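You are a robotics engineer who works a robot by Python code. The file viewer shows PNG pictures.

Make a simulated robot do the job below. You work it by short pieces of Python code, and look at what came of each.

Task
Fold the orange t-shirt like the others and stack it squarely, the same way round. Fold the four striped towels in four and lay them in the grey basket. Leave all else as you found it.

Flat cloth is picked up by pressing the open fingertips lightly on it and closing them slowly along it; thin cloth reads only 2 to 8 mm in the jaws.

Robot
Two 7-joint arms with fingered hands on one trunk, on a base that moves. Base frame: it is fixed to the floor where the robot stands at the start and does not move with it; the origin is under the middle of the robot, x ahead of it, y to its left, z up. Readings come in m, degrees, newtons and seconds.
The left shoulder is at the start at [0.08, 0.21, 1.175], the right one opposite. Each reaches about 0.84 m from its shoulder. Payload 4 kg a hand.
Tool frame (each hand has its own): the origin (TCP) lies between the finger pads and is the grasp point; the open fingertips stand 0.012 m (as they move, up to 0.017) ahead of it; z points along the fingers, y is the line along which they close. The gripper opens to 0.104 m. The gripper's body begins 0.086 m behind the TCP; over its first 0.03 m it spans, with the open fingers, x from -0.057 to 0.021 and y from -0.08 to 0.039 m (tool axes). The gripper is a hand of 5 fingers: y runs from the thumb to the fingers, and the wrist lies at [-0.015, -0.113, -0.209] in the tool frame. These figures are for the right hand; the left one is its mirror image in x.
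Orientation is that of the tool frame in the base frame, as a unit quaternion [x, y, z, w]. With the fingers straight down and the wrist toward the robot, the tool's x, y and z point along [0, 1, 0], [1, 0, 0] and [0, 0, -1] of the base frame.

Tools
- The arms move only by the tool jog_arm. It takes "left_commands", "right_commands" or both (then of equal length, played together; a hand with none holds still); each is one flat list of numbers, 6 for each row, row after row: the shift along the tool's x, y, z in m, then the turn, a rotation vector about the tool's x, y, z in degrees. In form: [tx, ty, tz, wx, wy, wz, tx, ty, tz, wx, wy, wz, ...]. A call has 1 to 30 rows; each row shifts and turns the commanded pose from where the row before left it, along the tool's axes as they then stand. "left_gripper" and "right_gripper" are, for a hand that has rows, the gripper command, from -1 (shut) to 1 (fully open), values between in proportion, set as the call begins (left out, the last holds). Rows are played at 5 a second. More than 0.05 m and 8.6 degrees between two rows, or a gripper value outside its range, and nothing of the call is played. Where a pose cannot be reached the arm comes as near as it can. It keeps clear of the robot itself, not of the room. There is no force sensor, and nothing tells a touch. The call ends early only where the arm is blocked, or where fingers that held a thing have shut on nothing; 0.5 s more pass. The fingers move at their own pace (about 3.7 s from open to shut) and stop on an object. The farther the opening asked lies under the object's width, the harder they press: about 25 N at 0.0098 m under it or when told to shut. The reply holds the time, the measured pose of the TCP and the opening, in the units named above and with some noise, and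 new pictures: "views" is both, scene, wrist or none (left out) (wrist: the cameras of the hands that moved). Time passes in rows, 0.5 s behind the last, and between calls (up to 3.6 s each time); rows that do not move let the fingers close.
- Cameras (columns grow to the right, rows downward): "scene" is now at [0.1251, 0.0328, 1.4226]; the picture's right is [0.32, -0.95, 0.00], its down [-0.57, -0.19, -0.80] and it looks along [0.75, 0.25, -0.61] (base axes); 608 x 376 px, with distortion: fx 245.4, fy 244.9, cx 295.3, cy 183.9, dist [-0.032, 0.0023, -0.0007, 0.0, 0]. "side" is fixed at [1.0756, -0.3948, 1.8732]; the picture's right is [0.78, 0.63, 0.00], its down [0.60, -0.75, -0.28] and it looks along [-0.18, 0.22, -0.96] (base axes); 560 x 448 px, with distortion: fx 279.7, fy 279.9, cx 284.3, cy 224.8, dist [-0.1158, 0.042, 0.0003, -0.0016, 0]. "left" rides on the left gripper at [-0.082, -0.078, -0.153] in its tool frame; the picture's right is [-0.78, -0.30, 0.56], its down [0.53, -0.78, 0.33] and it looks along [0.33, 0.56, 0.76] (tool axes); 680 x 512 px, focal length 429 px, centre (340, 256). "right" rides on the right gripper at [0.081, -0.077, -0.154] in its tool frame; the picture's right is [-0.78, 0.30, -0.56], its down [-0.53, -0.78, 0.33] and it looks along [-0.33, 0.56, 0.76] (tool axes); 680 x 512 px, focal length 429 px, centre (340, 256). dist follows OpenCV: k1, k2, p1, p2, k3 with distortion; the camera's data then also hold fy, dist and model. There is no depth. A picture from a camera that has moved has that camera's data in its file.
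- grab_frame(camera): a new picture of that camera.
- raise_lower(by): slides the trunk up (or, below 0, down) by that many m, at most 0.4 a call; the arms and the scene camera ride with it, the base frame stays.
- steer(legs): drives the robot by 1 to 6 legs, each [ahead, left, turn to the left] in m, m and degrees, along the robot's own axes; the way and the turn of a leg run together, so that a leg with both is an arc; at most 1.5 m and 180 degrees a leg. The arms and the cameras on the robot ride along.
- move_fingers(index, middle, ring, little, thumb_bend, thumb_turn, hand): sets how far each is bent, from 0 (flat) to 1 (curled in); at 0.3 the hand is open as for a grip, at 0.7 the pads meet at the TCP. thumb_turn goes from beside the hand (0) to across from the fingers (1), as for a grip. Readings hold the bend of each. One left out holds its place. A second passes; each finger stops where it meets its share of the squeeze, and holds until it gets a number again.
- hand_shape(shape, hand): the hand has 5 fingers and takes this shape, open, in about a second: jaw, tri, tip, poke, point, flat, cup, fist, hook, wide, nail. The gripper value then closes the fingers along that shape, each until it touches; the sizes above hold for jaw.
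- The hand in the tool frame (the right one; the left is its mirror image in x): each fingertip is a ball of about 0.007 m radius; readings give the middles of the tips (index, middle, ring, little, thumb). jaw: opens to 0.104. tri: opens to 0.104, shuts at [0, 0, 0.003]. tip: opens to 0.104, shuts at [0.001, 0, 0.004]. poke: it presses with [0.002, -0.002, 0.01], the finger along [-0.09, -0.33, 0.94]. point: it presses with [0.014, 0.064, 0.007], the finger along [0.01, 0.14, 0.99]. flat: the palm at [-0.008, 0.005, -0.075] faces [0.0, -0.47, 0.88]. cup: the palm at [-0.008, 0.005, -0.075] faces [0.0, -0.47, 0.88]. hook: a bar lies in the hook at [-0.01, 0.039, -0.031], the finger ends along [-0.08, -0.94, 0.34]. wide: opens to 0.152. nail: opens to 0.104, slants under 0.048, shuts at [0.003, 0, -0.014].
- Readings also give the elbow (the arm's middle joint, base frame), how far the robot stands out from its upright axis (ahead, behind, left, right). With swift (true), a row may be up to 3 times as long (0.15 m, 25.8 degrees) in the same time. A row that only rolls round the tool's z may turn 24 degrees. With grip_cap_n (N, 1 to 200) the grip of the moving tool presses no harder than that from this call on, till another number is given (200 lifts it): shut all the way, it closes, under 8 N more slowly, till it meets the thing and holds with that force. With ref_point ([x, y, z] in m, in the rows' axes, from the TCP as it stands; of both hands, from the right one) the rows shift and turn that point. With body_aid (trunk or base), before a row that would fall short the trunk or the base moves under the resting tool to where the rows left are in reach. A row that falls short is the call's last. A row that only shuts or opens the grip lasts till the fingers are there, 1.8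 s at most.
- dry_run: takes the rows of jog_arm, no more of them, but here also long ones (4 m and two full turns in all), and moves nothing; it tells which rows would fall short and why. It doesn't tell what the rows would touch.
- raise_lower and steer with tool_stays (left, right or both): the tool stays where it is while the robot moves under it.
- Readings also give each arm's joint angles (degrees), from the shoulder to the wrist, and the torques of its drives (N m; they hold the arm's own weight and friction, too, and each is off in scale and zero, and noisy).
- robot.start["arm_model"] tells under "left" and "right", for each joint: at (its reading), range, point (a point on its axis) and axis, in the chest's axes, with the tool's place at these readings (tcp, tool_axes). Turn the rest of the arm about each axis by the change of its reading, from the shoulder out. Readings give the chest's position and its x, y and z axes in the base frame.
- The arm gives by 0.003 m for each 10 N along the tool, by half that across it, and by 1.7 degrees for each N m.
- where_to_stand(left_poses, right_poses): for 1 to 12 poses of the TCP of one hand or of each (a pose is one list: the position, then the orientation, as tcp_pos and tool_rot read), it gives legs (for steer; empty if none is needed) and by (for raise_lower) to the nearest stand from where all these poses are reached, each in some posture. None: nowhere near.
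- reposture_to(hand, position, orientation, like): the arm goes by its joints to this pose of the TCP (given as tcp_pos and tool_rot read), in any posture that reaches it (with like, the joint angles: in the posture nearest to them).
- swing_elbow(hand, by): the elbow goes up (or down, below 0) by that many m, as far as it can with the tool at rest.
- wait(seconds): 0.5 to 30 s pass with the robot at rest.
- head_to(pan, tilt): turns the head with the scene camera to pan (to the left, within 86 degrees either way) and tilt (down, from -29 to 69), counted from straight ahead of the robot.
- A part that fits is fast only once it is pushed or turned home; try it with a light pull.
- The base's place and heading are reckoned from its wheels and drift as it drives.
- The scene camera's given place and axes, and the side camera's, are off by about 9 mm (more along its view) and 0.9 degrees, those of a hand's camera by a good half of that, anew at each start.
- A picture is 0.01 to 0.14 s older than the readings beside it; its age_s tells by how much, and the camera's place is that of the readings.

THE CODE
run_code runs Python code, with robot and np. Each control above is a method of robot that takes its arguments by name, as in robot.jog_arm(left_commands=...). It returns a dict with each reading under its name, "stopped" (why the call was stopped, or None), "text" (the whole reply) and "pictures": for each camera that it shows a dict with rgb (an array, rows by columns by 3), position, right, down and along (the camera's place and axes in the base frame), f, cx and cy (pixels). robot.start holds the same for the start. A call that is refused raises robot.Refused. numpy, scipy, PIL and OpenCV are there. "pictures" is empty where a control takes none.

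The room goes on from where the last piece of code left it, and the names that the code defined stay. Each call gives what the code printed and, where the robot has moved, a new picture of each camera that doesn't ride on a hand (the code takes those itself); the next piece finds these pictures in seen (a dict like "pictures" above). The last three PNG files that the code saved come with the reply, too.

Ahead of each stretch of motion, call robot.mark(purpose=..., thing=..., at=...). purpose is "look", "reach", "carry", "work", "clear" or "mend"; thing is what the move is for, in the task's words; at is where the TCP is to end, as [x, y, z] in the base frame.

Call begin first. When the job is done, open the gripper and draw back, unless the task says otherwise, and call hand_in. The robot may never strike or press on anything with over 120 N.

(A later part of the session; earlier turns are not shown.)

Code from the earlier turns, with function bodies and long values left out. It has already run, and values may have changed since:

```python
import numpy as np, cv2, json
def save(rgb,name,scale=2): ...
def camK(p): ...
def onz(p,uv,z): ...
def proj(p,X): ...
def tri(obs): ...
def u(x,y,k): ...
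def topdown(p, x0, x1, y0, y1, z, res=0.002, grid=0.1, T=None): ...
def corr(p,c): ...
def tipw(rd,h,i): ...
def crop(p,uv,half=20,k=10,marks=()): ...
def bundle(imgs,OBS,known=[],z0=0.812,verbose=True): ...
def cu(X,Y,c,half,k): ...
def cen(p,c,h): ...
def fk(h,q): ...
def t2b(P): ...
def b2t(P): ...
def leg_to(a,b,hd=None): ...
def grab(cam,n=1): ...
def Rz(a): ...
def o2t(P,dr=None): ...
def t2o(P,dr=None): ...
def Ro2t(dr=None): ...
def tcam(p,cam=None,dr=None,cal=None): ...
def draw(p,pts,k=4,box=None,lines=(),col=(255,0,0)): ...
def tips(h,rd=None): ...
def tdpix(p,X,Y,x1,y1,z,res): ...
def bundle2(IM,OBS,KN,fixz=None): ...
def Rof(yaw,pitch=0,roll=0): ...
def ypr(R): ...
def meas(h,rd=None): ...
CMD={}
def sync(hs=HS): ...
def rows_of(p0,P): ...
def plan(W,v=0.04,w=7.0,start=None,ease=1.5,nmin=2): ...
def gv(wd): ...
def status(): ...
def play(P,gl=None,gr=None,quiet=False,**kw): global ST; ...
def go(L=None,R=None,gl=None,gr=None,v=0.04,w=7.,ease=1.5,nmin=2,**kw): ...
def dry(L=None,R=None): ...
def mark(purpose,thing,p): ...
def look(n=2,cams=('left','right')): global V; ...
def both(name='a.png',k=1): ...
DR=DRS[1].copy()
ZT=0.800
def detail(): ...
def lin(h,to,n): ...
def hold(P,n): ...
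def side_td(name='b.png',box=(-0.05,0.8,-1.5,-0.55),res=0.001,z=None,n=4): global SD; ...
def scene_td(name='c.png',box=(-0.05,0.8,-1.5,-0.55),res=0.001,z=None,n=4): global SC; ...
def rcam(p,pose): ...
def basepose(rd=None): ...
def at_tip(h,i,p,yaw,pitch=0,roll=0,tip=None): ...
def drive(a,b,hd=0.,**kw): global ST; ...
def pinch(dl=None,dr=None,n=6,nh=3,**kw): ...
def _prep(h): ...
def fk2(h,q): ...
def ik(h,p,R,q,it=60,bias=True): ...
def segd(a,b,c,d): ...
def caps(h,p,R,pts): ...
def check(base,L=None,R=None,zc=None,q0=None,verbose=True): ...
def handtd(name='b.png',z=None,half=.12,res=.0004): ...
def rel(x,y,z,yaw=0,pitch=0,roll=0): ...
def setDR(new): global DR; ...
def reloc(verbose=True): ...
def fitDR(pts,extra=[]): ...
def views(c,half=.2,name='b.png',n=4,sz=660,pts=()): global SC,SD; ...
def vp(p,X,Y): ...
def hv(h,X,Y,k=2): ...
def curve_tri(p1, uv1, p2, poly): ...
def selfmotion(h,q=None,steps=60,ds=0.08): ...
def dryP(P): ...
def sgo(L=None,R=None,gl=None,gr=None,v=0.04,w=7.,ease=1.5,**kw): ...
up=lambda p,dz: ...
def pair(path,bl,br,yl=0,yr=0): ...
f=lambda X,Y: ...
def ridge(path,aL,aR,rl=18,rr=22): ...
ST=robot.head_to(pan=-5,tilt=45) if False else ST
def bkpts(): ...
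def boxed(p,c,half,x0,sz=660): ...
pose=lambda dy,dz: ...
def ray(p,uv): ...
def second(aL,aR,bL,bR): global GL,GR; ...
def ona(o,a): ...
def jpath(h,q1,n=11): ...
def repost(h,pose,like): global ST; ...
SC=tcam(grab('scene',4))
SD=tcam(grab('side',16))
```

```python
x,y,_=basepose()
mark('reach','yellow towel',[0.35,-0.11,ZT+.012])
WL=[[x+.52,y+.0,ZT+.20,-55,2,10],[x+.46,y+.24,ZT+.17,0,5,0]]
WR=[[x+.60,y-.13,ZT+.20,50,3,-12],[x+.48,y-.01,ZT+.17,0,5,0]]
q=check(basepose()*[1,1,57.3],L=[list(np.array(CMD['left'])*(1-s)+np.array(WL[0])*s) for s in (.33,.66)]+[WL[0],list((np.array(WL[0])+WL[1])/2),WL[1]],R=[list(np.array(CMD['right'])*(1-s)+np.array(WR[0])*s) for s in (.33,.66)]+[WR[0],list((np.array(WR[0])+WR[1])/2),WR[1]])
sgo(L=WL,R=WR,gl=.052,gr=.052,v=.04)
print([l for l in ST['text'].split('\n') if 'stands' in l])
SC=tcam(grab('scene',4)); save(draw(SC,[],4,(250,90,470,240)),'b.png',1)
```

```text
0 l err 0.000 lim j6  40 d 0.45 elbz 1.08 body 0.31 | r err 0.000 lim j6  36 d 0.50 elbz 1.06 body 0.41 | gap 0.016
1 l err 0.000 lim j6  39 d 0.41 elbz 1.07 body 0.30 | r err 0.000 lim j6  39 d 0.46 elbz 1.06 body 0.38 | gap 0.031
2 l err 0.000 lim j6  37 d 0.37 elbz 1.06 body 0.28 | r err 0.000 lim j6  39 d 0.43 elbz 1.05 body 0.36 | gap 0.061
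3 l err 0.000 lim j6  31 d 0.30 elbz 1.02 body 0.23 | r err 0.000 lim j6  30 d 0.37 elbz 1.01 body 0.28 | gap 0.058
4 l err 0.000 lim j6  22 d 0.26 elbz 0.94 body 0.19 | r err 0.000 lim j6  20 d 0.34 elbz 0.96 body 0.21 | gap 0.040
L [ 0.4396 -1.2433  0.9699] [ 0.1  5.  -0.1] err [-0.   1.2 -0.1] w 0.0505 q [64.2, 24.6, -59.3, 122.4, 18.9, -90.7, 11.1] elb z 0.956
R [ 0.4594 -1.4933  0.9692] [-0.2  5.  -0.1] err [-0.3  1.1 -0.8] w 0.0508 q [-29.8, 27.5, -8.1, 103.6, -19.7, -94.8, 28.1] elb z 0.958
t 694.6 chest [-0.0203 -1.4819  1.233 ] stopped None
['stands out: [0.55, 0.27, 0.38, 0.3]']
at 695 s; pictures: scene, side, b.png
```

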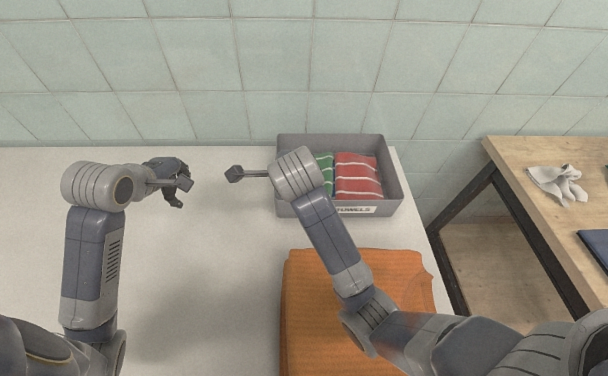

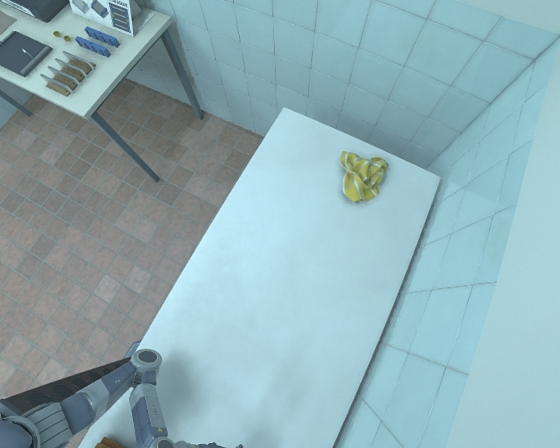

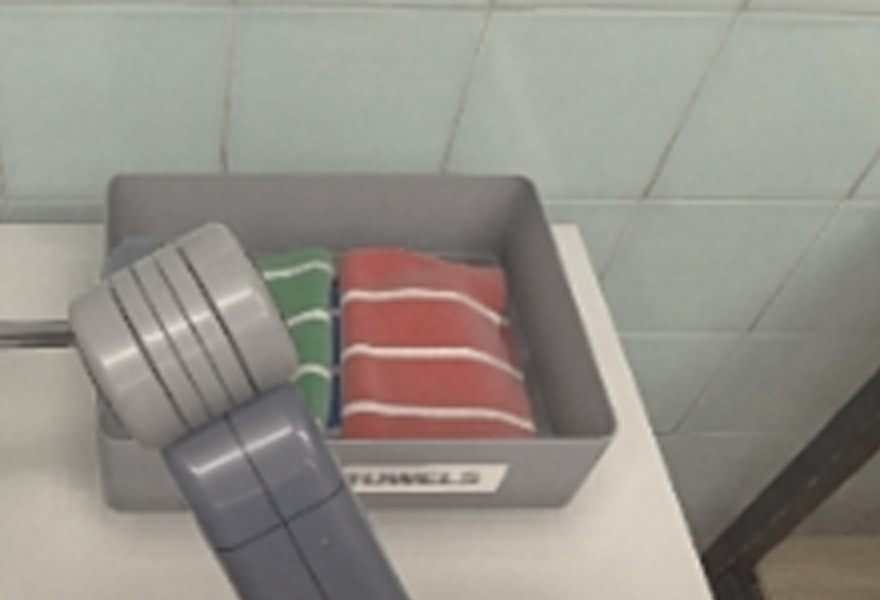

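```python
drive(-0.12,-0.385,0)
new=fitDR(reloc()); print(DR,new); setDR(new); print(basepose()*[1,1,57.3]); status()
both('a.png'); views([0.45,-0.17,ZT+.02],half=.18,name='b.png')
```

```text
base [-0.124  -0.422   0.0034] None
L [ 0.3259 -0.1621  0.9704] [ 2.4  5.  -0. ] err [0. 0. 0.] w 0.0505 q [64.0, 24.7, -59.3, 122.5, 18.8, -90.8, 11.2] elb z 0.956
R [ 0.3563 -0.4111  0.9696] [2.2 5.  0. ] err [0. 0. 0.] w 0.0508 q [-29.7, 27.5, -8.0, 103.6, -19.7, -94.9, 28.0] elb z 0.958
t 700.6 chest [-0.1237 -0.4195  1.233 ] stopped None
[ 0.004  -0.019   0.0078] [ 0.0057 -0.019   0.0147]
[-0.1267 -0.4209  0.5912]
L [ 0.3214 -0.1579  0.9704] [ 2.8  5.  -0. ] err [0. 0. 0.] w 0.0505 q [64.0, 24.7, -59.3, 122.5, 18.8, -90.8, 11.2] elb z 0.956
R [ 0.3536 -0.4067  0.9696] [2.6 5.  0. ] err [-0.  0.  0.] w 0.0508 q [-29.7, 27.5, -8.0, 103.6, -19.7, -94.9, 28.0] elb z 0.958
t 700.6 chest [-0.1263 -0.4184  1.233 ] stopped None
at 701 s; pictures: scene, side, a.png, b.png
```

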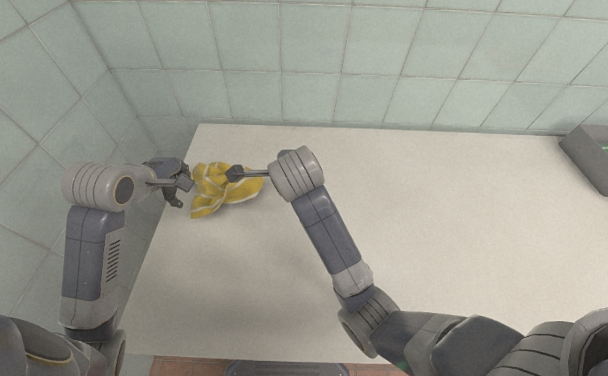

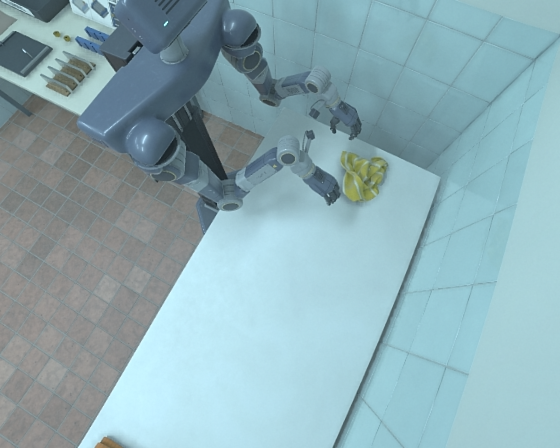

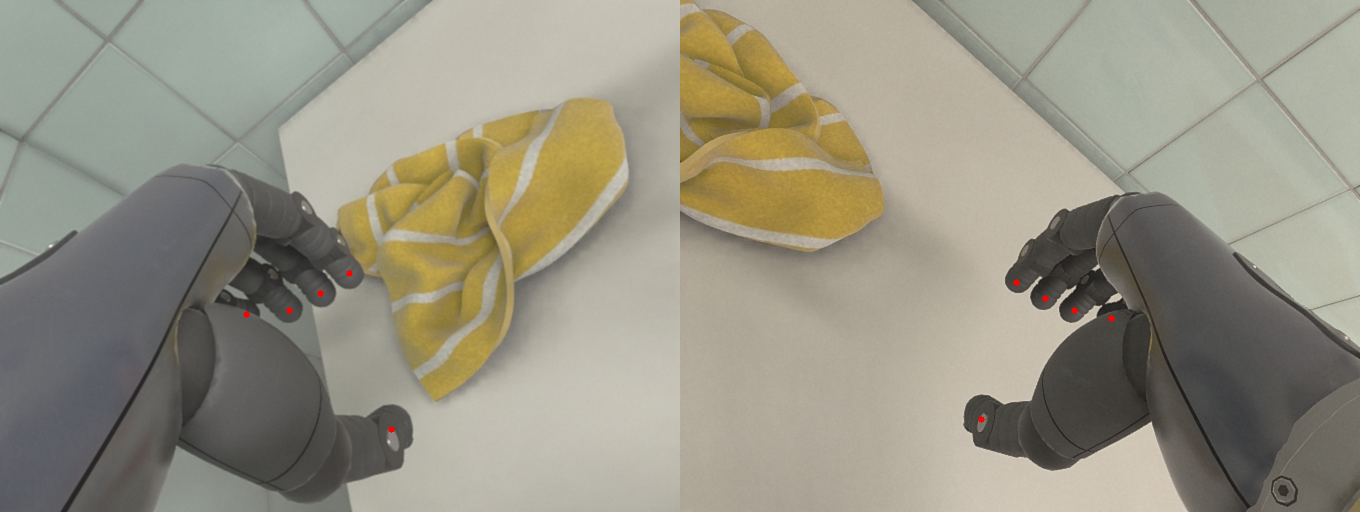

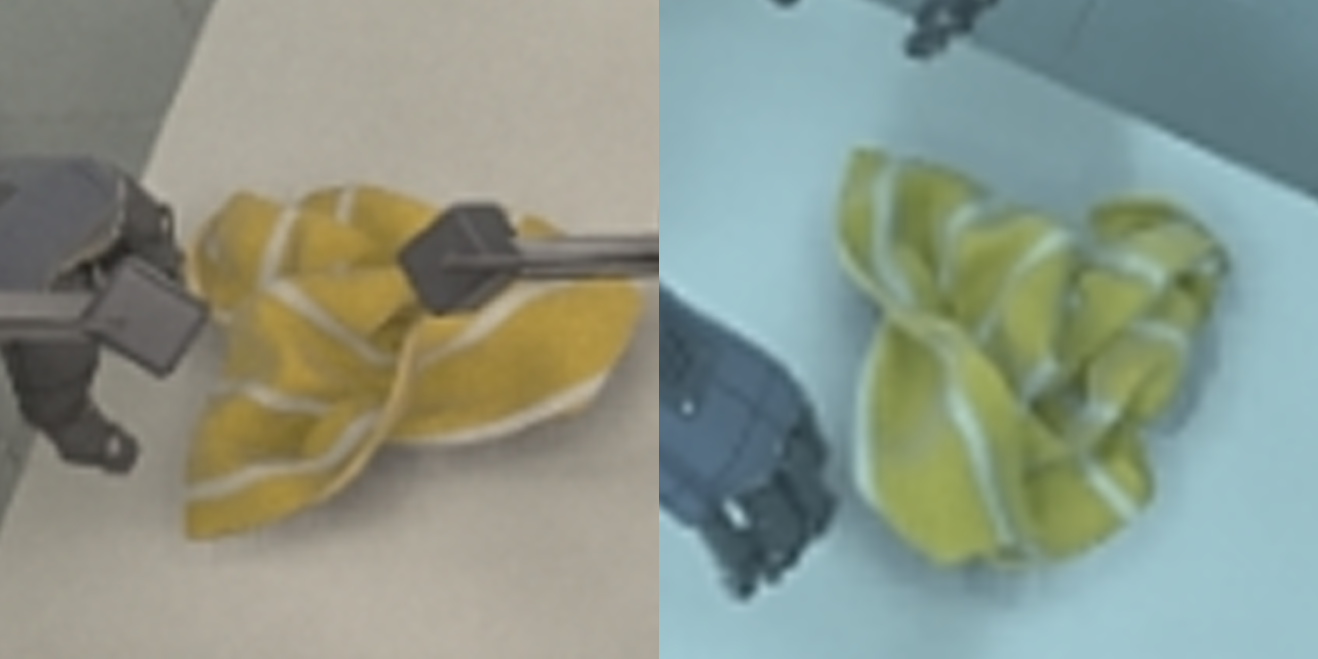

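```python
look(6)
save(draw(V['left'],[],3.4,(320,80,650,410)),'a.png',1)
save(draw(V['right'],[],4,(0,0,240,270)),'b.png',1)
```

```text
at 701 s; pictures: a.png, b.png
```

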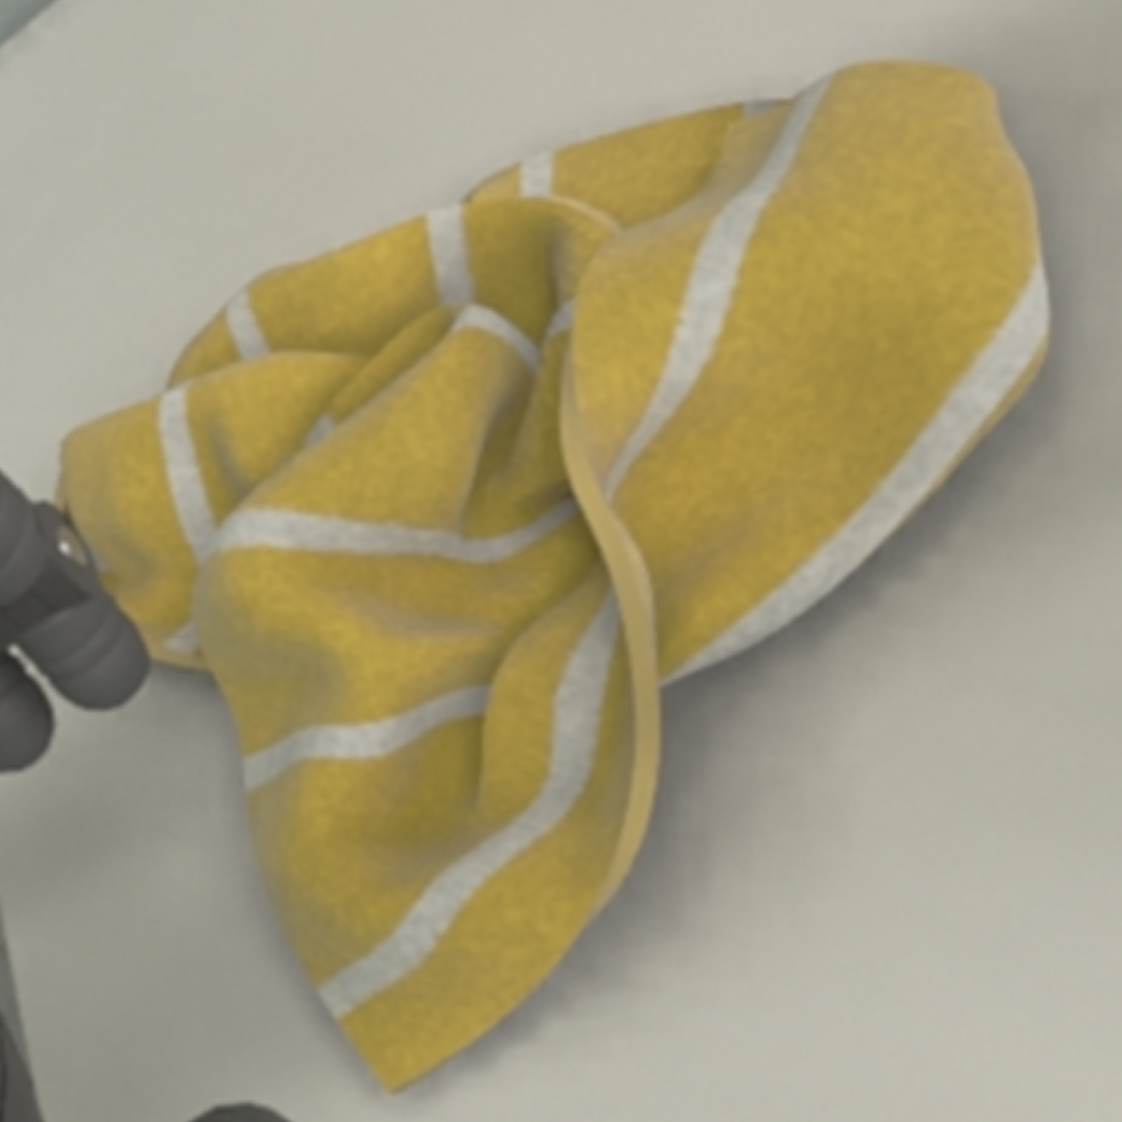

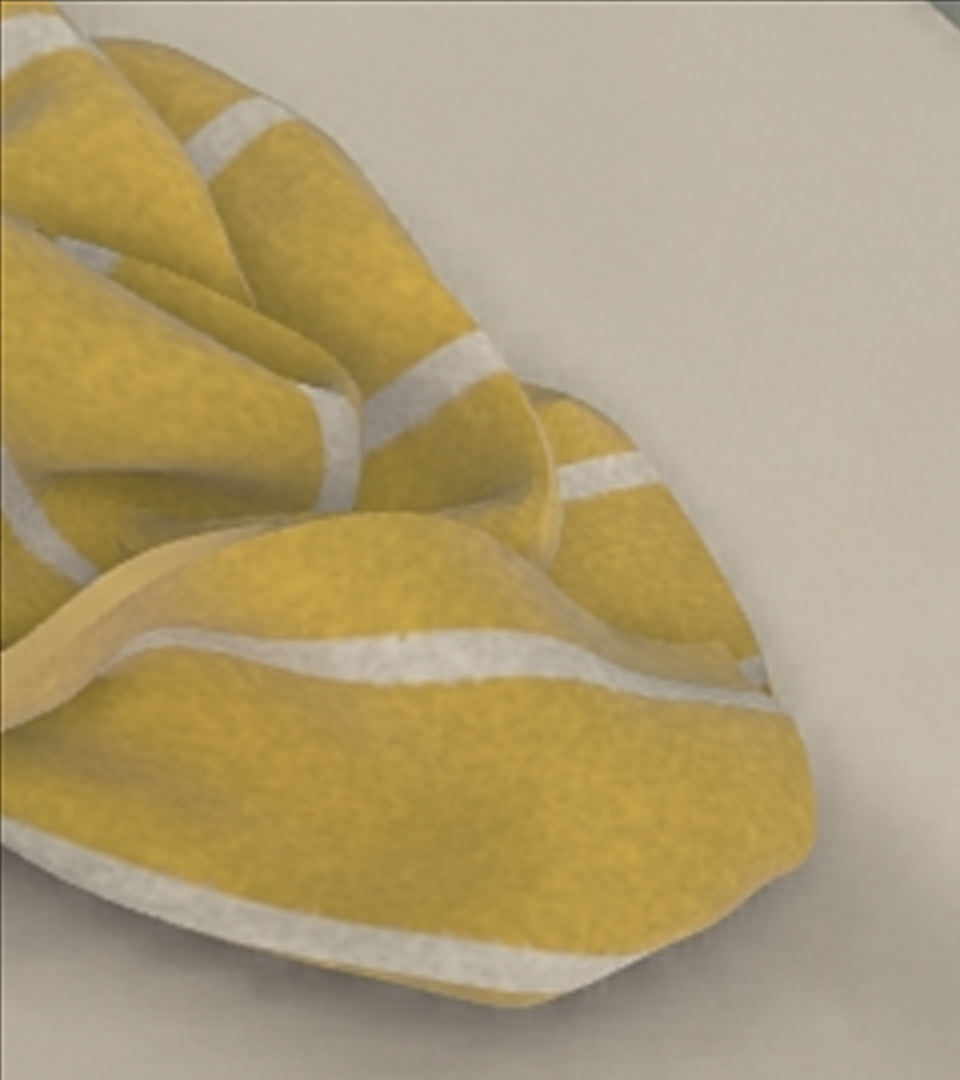

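```python
Lp=lambda X,Y:(V['left'],(320+(X+.5)/3.4-.5,80+(Y+.5)/3.4-.5))
Rp=lambda X,Y:(V['right'],((X+.5)/4-.5,(Y+.5)/4-.5))
def T(l,r):
    X,e=tri([Lp(*l),Rp(*r)]); return (X-[0,0,ZT]).round(4),e
for n,l,r in [('corner2',(730,125),(735,650)),('stripe1 end',(820,80),(775,705)),('stripe2 end',(1040,290),(590,975)),('tip',(990,90),(812,855)),('far stripe',(537,153),(650,465)),('far stripe b',(445,210),(490,350)),('ridge stripe',(470,310),(335,395)),('s1 mid',(715,275),(450,655)),('s1 near',(620,475),(150,637))]:
    print(n,T(l,r))
print('corner1',onz(*Lp(392,1092),ZT+.002).round(4), onz(*Lp(330,1000),ZT+.003).round(4),onz(*Lp(520,1000),ZT+.004).round(4),onz(*Lp(250,775),ZT+.004).round(4))
ims=[topdown(V[h],0.31,0.59,-0.32,-0.04,ZT+z,res=0.0004,grid=.05) for h,z in (('left',.006),('right',.018))]
save(np.hstack(ims),'c.png',1)
```

```text
corner2 (array([ 0.5263, -0.2894,  0.0018]), [0.001, 0.001])
stripe1 end (array([ 0.5022, -0.3051,  0.0243]), [0.0008, 0.0008])
stripe2 end (array([ 0.4301, -0.3102,  0.0162]), [0.0008, 0.0008])
tip (array([ 0.4805, -0.3291,  0.017 ]), [0.0015, 0.0015])
far stripe (array([ 0.558 , -0.249 , -0.0001]), [0.0007, 0.0007])
far stripe b (array([ 0.5257, -0.2222,  0.0338]), [0.0007, 0.0007])
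ridge stripe (array([ 0.486 , -0.2159,  0.042 ]), [0.0011, 0.0011])
s1 mid (array([ 0.4506, -0.2615,  0.0482]), [0.0001, 0.0001])
s1 near (array([ 0.4295, -0.2253,  0.0338]), [0.0003, 0.0003])
corner1 [ 0.3405 -0.1187  0.802 ] [ 0.3646 -0.1122  0.803 ] [ 0.3468 -0.1534  0.804 ] [ 0.4259 -0.1115  0.804 ]
at 701 s; pictures: c.png
```

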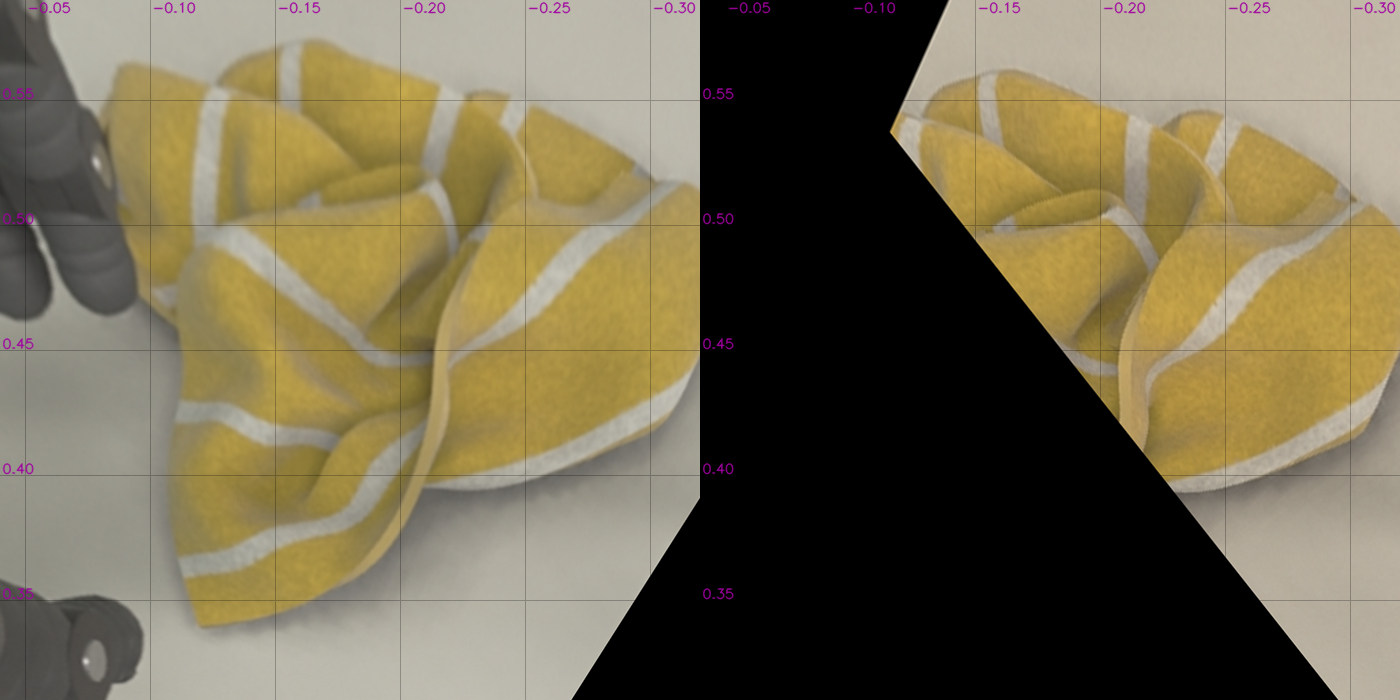

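```python
c_hand=onz(V['left'],(279,128),ZT); print('table corner by hand cam',c_hand)
c1=onz(*Lp(392,1092),ZT+.002)
extra=[(t2o(c1),np.array([0.340,-0.098,ZT]))]
pts=reloc(); print({k:sum(1 for p in pts if p[0]==k) for k in ('near','far','left')})
new=fitDR(pts,extra); print(DR,new); setDR(new); print(basepose()*[1,1,57.3]); look(8)
print('table corner',onz(V['left'],(279,128),ZT),'c1',onz(*Lp(392,1092),ZT+.002))
def warp(p,A,B,z):
    P=np.stack([A,B,np.full_like(A,z)],-1).reshape(-1,3); uv=proj(p,P).astype(np.float32).reshape(A.shape+(2,))
    g=p['rgb'].astype(np.float32)
    return cv2.remap(g,uv[...,0],uv[...,1],cv2.INTER_LINEAR,borderValue=0)
def hmap(box,res=.0007,zs=np.arange(-.002,.062,.001),sig=5,cams=('left','right')):
    a=np.arange(box[1],box[0],-res); b=np.arange(box[3],box[2],-res); A,B=np.meshgrid(a,b,indexing='ij'); S=[];Im=[]
    for z in zs:
        I=[warp(V[h],A,B,ZT+z) for h in cams]; Im.append(I[0]); g=[np.log(i.mean(2)+5) for i in I]
        g=[x-cv2.GaussianBlur(x,(0,0),3) for x in g]; G=lambda x:cv2.GaussianBlur(x,(0,0),sig)
        S.append(G(g[0]*g[1])/np.sqrt((G(g[0]**2)+1e-5)*(G(g[1]**2)+1e-5)))
    S=np.array(S); i=S.argmax(0); return a,b,zs[i],S.max(0),np.take_along_axis(np.array(Im),i[None,...,None],0)[0]
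a_,b_,H,Q,Im=hmap((0.38,0.58,-0.33,-0.13),res=.0005,sig=6)
col=cv2.applyColorMap(np.clip(H/.06*255,0,255).astype(np.uint8),cv2.COLORMAP_TURBO)[...,::-1].copy(); col[Q<.3]=40
out=cv2.resize(np.hstack([Im.astype(np.uint8),col]),None,fx=1.7,fy=1.7)
n=len(b_)
for off in (0,n):
    for t in np.arange(0.40,0.58,.02): y=int((a_[0]-t)/.0005*1.7); cv2.line(out,(int(off*1.7),y),(int(off*1.7)+8,y),(255,255,255),1); cv2.putText(out,'%.2f'%t,(int(off*1.7)+10,y+4),0,.4,(255,255,255),1)
    for t in np.arange(-0.32,-0.13,.02): x_=int(((b_[0]-t)/.0005+off)*1.7); cv2.line(out,(x_,0),(x_,8),(255,255,255),1); cv2.putText(out,'%.2f'%t,(x_-18,20),0,.4,(255,255,255),1)
save(out,'c.png',1)
np.set_printoptions(linewidth=200)
print('     ',np.round(b_[140::20],3))
for i in range(40,340,20): print('%.3f'%a_[i],np.where(Q[i,140::20]>.3,H[i,140::20]*1000,-9).round().astype(int))
```

```text
table corner by hand cam [ 0.7772 -0.0307  0.8   ]
{'near': 0, 'far': 58, 'left': 9}
[ 0.0057 -0.019   0.0147] [0.0071 0.0039 0.0167]
[-0.1265 -0.3976  0.7042]
table corner [ 0.7766 -0.0057  0.8   ] c1 [ 0.3401 -0.0945  0.802 ]
      [-0.2  -0.21 -0.22 -0.23 -0.24 -0.25 -0.26 -0.27 -0.28 -0.29 -0.3  -0.31 -0.32]
0.560 [-9 -9 -9 -9 -9 -9 -9 -9 -9 -9 -9 -9 -9]
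0.550 [-9  1  4 -9 -9 -9 -2 -9 -9 -9 -9 -9 -9]
0.540 [22 -9  7  7 -9 -9 -2 -2 -9 -9 -9 -9 -9]
0.530 [32 -9 -9 -9 -9 -9 -9 -9  1 -9 -9 -9 -9]
0.520 [31 26 20 -9 -2 -9 -9 -9 -9 -9 -9 -9 -9]
0.510 [16 19 25 20  2 -9 17 -9 -9 19 -9 -9 -9]
0.500 [-9 23 -9 19 -9 23 23 -9 -9 22 22 -9 -9]
0.490 [25 27 -9 -9  6 34 -9 33 -9 25 25 -9 -9]
0.480 [24 33 -9 -9 15 -9 41 41 44 -9 -9 -9 -9]
0.470 [-9 -9 28 14 -9 -9 47 45 -9 -9 21 22 -9]
0.460 [-9 -9 56 46 51 48 53 -9 -9 -9 20 -9 -9]
0.450 [54 50 43 47 46 51 61  5 -9 22 21 -9 -9]
0.440 [47 40 43 44 46 -9 -9 -9 -9 21 22 -9 -9]
0.430 [43 45 47 48 38 -9 -9 -9 -9 20 -9 -9 -9]
0.420 [21 -9 55 -9 -9 21 -9 37 19 20 -9 -9 -9]
at 701 s; pictures: c.png
```

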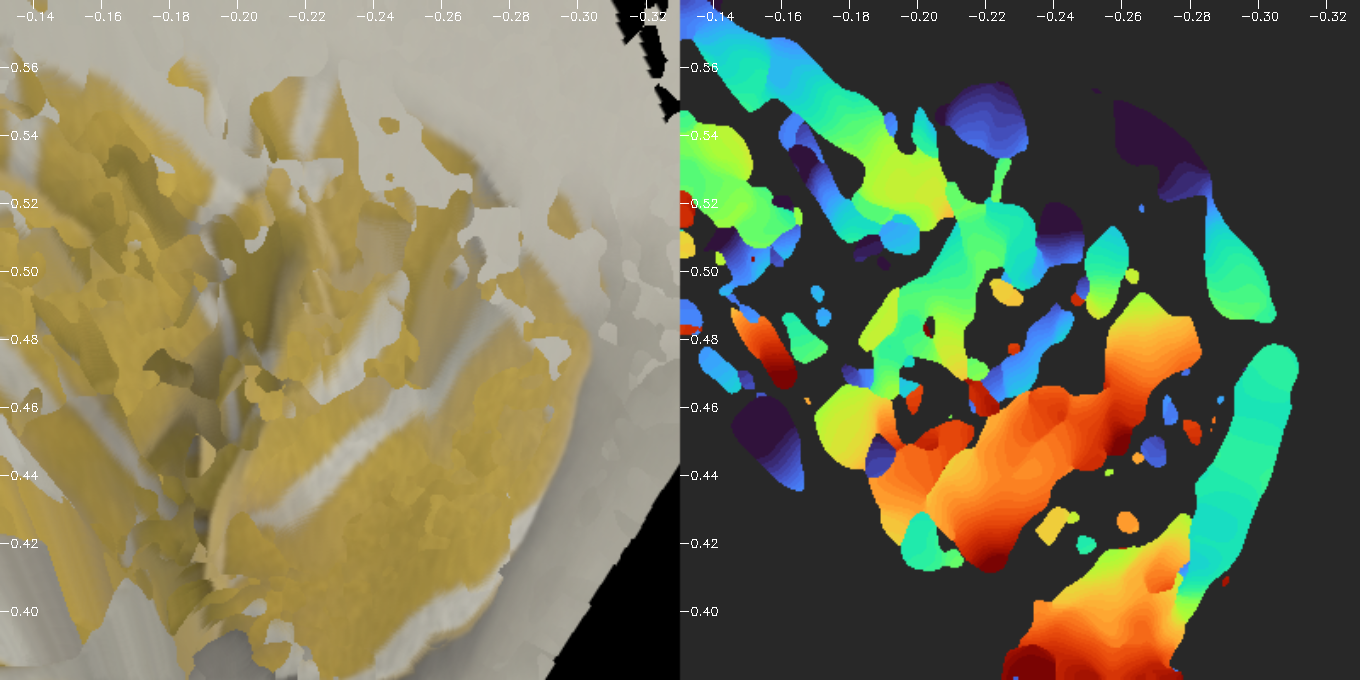

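```python
GL=[0.385,-0.113,ZT+.0115,0,1.6,0]; GR=[0.494,-0.256,ZT+.022,22,4,0]
bp=basepose()*[1,1,57.3]
WL=[[0.36,-0.115,ZT+.11,0,3,0],up(GL,.05)]; WR=[[0.44,-0.31,ZT+.135,14,5,0],[GR[0]-.005,GR[1]-.003,ZT+.085,22,4,0]]
check(bp,L=WL+[GL],R=WR+[GR])
mark('reach','yellow towel',GL)
sgo(L=WL,R=WR,v=[.035,.025])
both('a.png')
```

```text
0 l err 0.000 lim j6  33 d 0.32 elbz 0.94 body 0.25 | r err 0.000 lim j6  39 d 0.45 elbz 0.99 body 0.31 | gap 0.034
1 l err 0.000 lim j6  41 d 0.37 elbz 0.94 body 0.30 | r err 0.000 lim j4  46 d 0.53 elbz 1.03 body 0.38 | gap 0.030
2 l err 0.000 lim j6  50 d 0.39 elbz 0.94 body 0.32 | r err 0.000 lim j4  34 d 0.56 elbz 1.02 body 0.41 | gap 0.031
L [ 0.3848 -0.112   0.8608] [ 0.   1.7 -0.1] err [-0.2  1.  -0.7] w 0.0505 q [61.9, 24.0, -60.9, 97.6, 19.8, -69.7, 3.2] elb z 0.955
R [ 0.4888 -0.2579  0.885 ] [21.8  4.1 -0.2] err [-0.2  1.1  0. ] w 0.0508 q [-29.7, 48.9, -8.2, 50.3, -5.5, -59.2, 17.4] elb z 1.021
t 702.7 chest [-0.1256 -0.3937  1.2331] stopped None
at 703 s; pictures: scene, side, a.png
```

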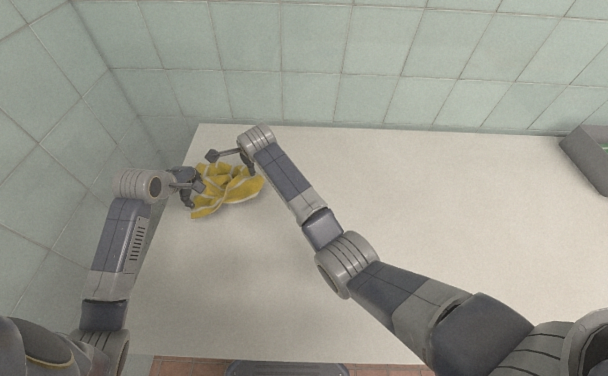

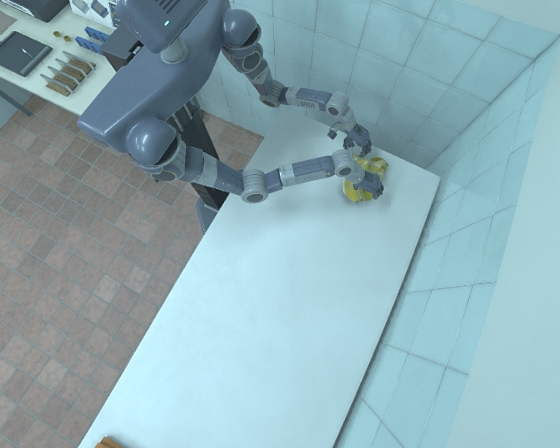

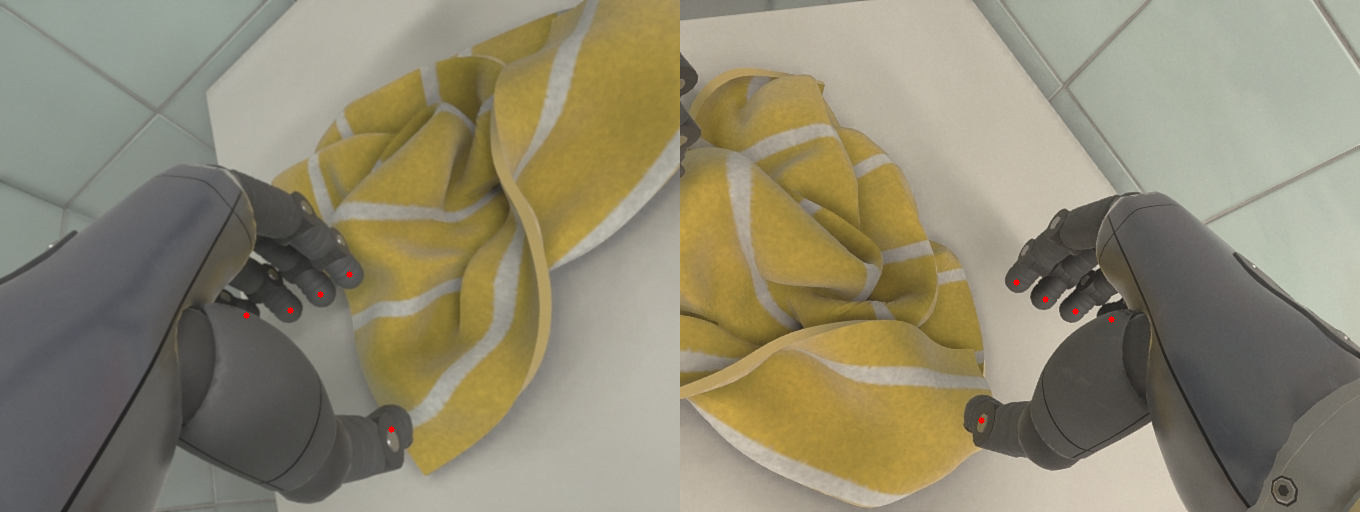

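```python
look(6)
save(np.hstack([draw(V['left'],[],3.5,(440,0,640,200)),draw(V['right'],[],3.5,(140,240,340,440))]),'a.png',1)
```

```text
at 703 s; pictures: a.png
```

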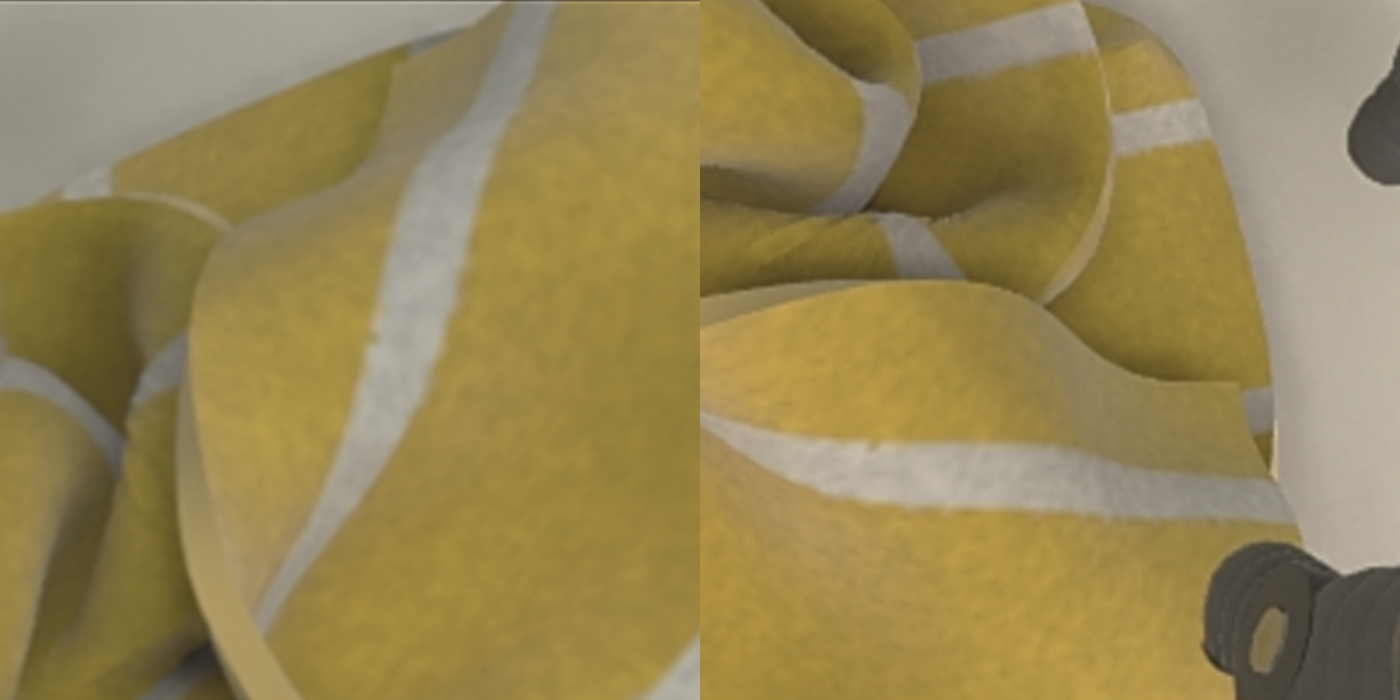

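```python
Lq=lambda X,Y:(V['left'],(440+(X+.5)/3.5-.5,(Y+.5)/3.5-.5))
Rq=lambda X,Y:(V['right'],(140+(X-700+.5)/3.5-.5,240+(Y+.5)/3.5-.5))
def T(l,r):
    X,e=tri([Lq(*l),Rq(*r)]); return (X-[0,0,ZT]).round(4),e
for n,l,r in [('corner2',(395,68),(1238,382)),('nick',(376,340),(873,447)),('edge bend',(360,175),(1150,378)),('edge top',(215,245),(990,287)),('low stripe',(407,44),(1270,388)),('low stripe far',(112,163),(1210,138))]:
    print(n,T(l,r))
for X,Y in [(1275,480),(1295,520),(1200,490),(1100,475)]:
    print([ (onz(*Rq(X,Y),ZT+z)[:2]).round(3) for z in (.015,.025,.035)])
im=topdown(V['right'],0.41,0.59,-0.33,-0.15,ZT+.018,res=0.00025,grid=.02)
save(im,'c.png',1)
print([(t-[0,0,ZT]).round(3) for t in tips('right')])
```

```text
corner2 (array([ 0.5153, -0.2627,  0.014 ]), [0.0014, 0.0014])
nick (array([ 0.4516, -0.2277,  0.0397]), [0.0012, 0.0012])
edge bend (array([ 0.5062, -0.2513,  0.0086]), [0.0004, 0.0004])
edge top (array([ 0.4753, -0.2209,  0.0464]), [0.0008, 0.0008])
low stripe (array([ 0.5224, -0.2684,  0.0096]), [0.0011, 0.0011])
low stripe far (array([ 0.5511, -0.2276,  0.0039]), [0.0012, 0.0012])
[array([ 0.509, -0.278]), array([ 0.503, -0.275]), array([ 0.497, -0.272])]
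[array([ 0.507, -0.285]), array([ 0.501, -0.282]), array([ 0.495, -0.279])]
[array([ 0.497, -0.269]), array([ 0.492, -0.267]), array([ 0.486, -0.264])]
[array([ 0.485, -0.255]), array([ 0.48 , -0.254]), array([ 0.476, -0.252])]
[array([ 0.517, -0.24 ,  0.083]), array([ 0.523, -0.256,  0.084]), array([ 0.531, -0.271,  0.088]), array([ 0.536, -0.285,  0.099]), array([ 0.457, -0.27 ,  0.081])]
at 703 s; pictures: c.png
```

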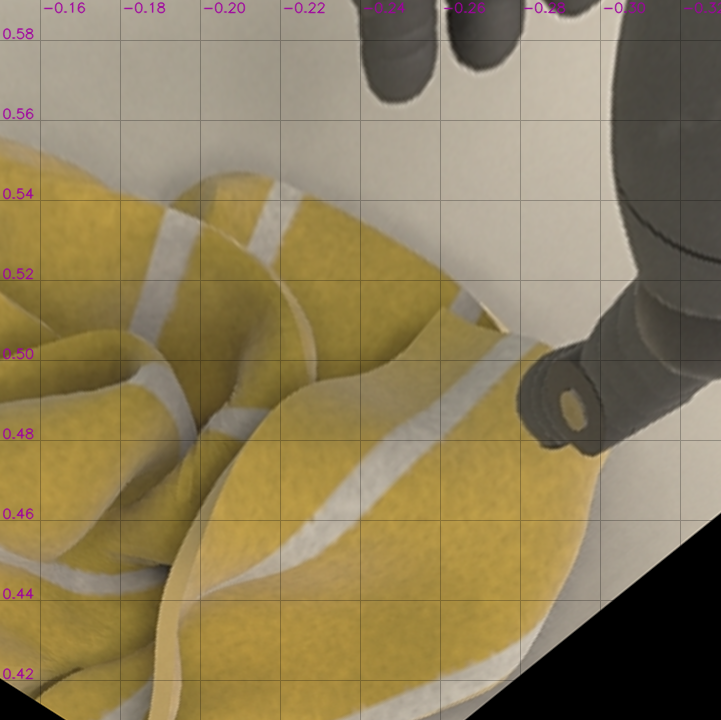

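```python
GR=[0.484,-0.259,ZT+.020,35,1.6,0]
check(bp,L=[up(GL,.02),GL],R=[up(GR,.035),GR])
sgo(L=[up(GL,.022),GL],R=[up(GR,.035),GR],gr=.046,v=[.015,.01])
both('a.png')
```

```text
0 l err 0.000 lim j6  47 d 0.38 elbz 0.94 body 0.31 | r err 0.000 lim j4  41 d 0.54 elbz 1.03 body 0.41 | gap 0.034
1 l err 0.000 lim j6  50 d 0.39 elbz 0.94 body 0.32 | r err 0.000 lim j4  35 d 0.56 elbz 1.03 body 0.42 | gap 0.031
L [ 0.3845 -0.1124  0.8144] [0.  1.8 0. ] err [-0.5  0.6  2.9] w 0.052 q [63.3, 19.3, -61.7, 91.6, 17.5, -61.7, -0.6] elb z 0.947
R [ 0.4837 -0.2571  0.8233] [35.1  1.7  0.2] err [-0.3  1.9  3.3] w 0.0462 q [-27.4, 48.9, -7.7, 39.2, 7.6, -49.2, -2.5] elb z 1.021
t 704.7 chest [-0.1271 -0.3943  1.2333] stopped None
at 705 s; pictures: scene, side, a.png
```

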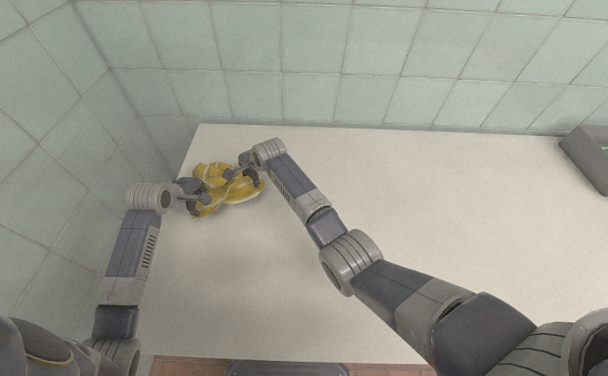

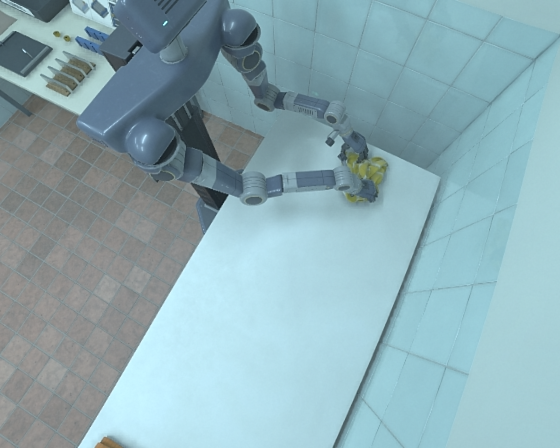

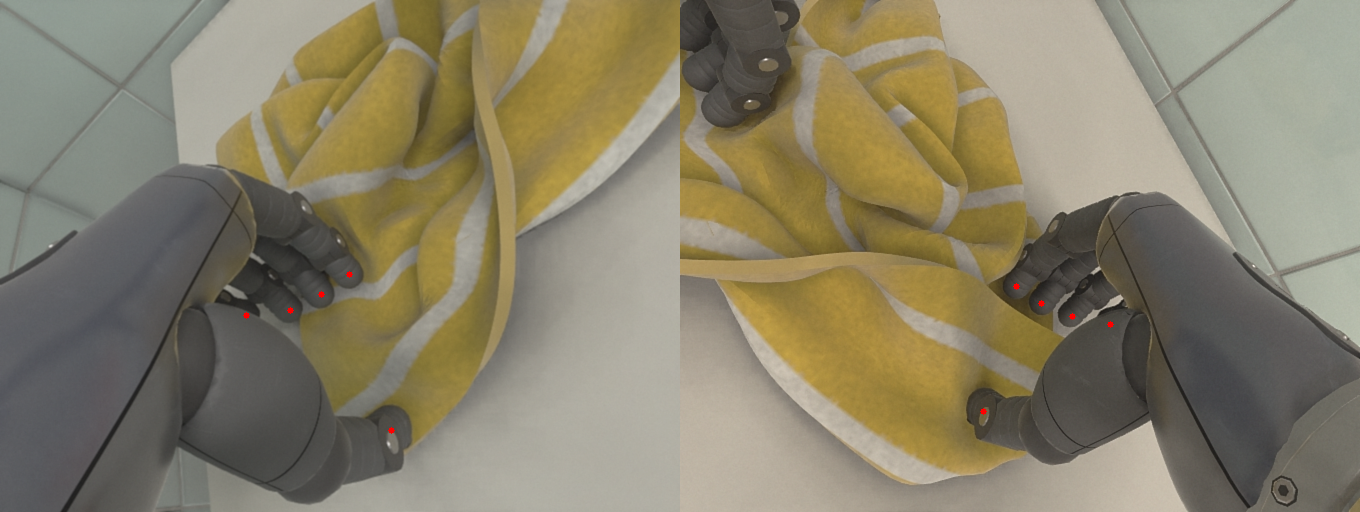

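```python
look(4)
save(draw(V['right'],tips('right'),3.5,(170,200,470,490)),'a.png',1)
print([(t-[0,0,ZT]).round(3) for t in tips('right')], ST['right_bend'])
views([0.47,-0.24,ZT+.02],half=.12,name='b.png')
```

```text
[array([ 0.505, -0.235,  0.02 ]), array([ 0.514, -0.249,  0.02 ]), array([ 0.525, -0.262,  0.024]), array([ 0.534, -0.274,  0.036]), array([ 0.459, -0.274,  0.02 ])] [0.53, 0.53, 0.52, 0.52, 0.53, 1.0]
at 705 s; pictures: a.png, b.png
```

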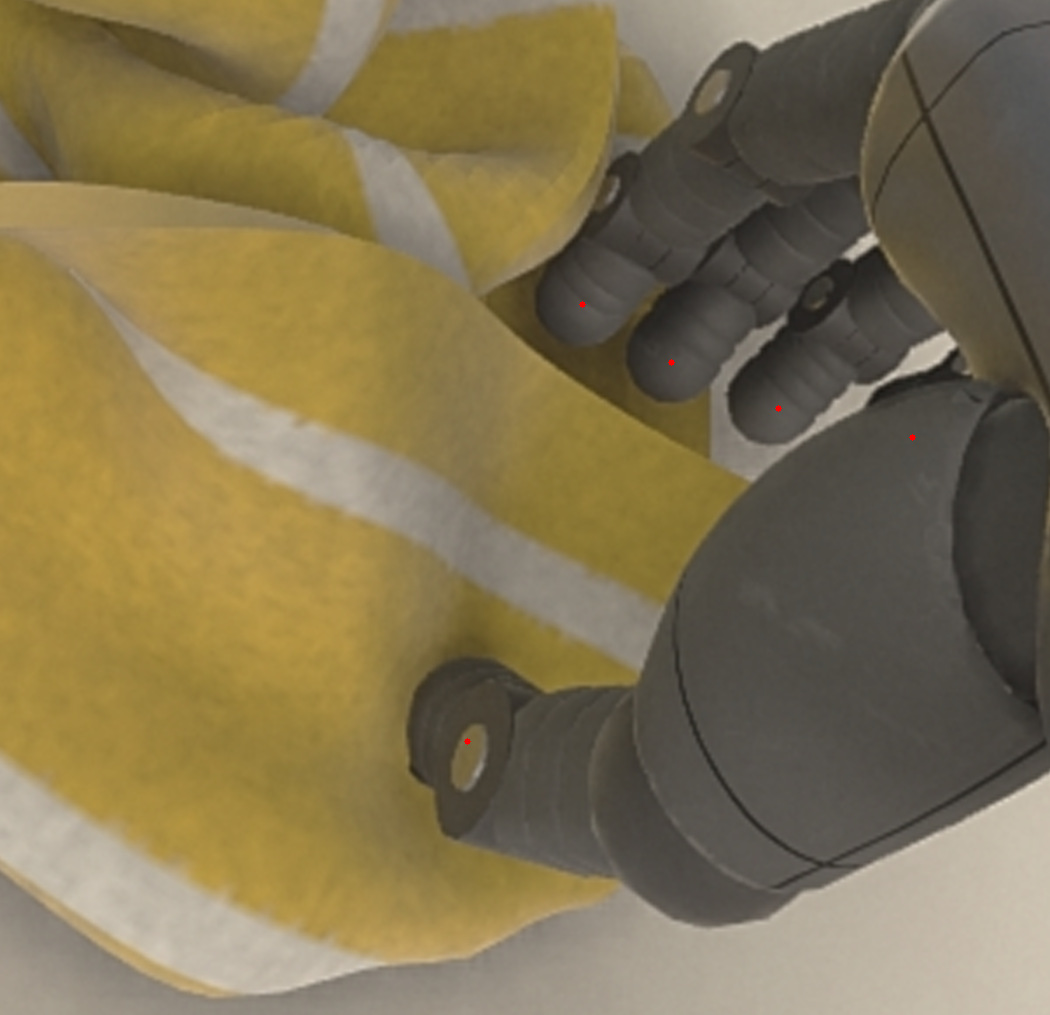

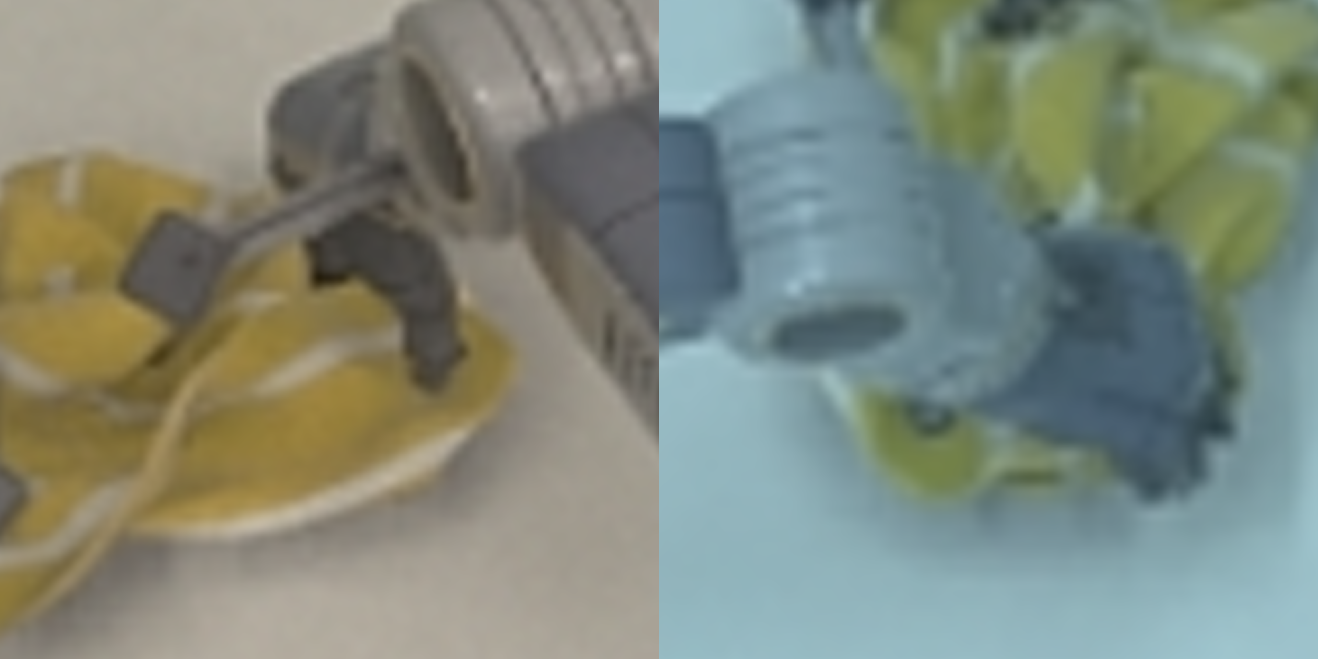

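```python
mark('work','yellow towel',up(GL,.06))
to=CMD['right'].copy(); to[:3]+=Rof(to[3])@np.array([0,-.016,0]); to[2]=ZT+.027
PR=lin('right',to,8); PR[:,2]=ZT+np.array([.024,.026,.027,.027,.027,.027,.027,.027])
play({'left':hold(lin('left',CMD['left'],8),2),'right':hold(PR,2)},gl=0,gr=0,quiet=True)
go(L=[up(CMD['left'],.055)],R=[up(CMD['right'],.055)],v=.018)
both('a.png'); views([0.45,-0.19,ZT+.03],half=.18,name='b.png')
```

```text
L [ 0.3841 -0.1122  0.8667] [0.1 1.8 0. ] err [-0.9  0.8  0.2] w 0.0 q [61.8, 24.6, -60.7, 98.3, 20.1, -70.6, 3.7] elb z 0.957
R [ 0.4713 -0.2671  0.8819] [35.   1.7  0.2] err [ 0.4  1.1 -0.1] w 0.0 q [-26.3, 47.0, -7.8, 54.0, 6.9, -61.9, -1.5] elb z 1.014
t 709.7 chest [-0.1257 -0.3939  1.2334] stopped None
at 710 s; pictures: scene, side, a.png, b.png
```

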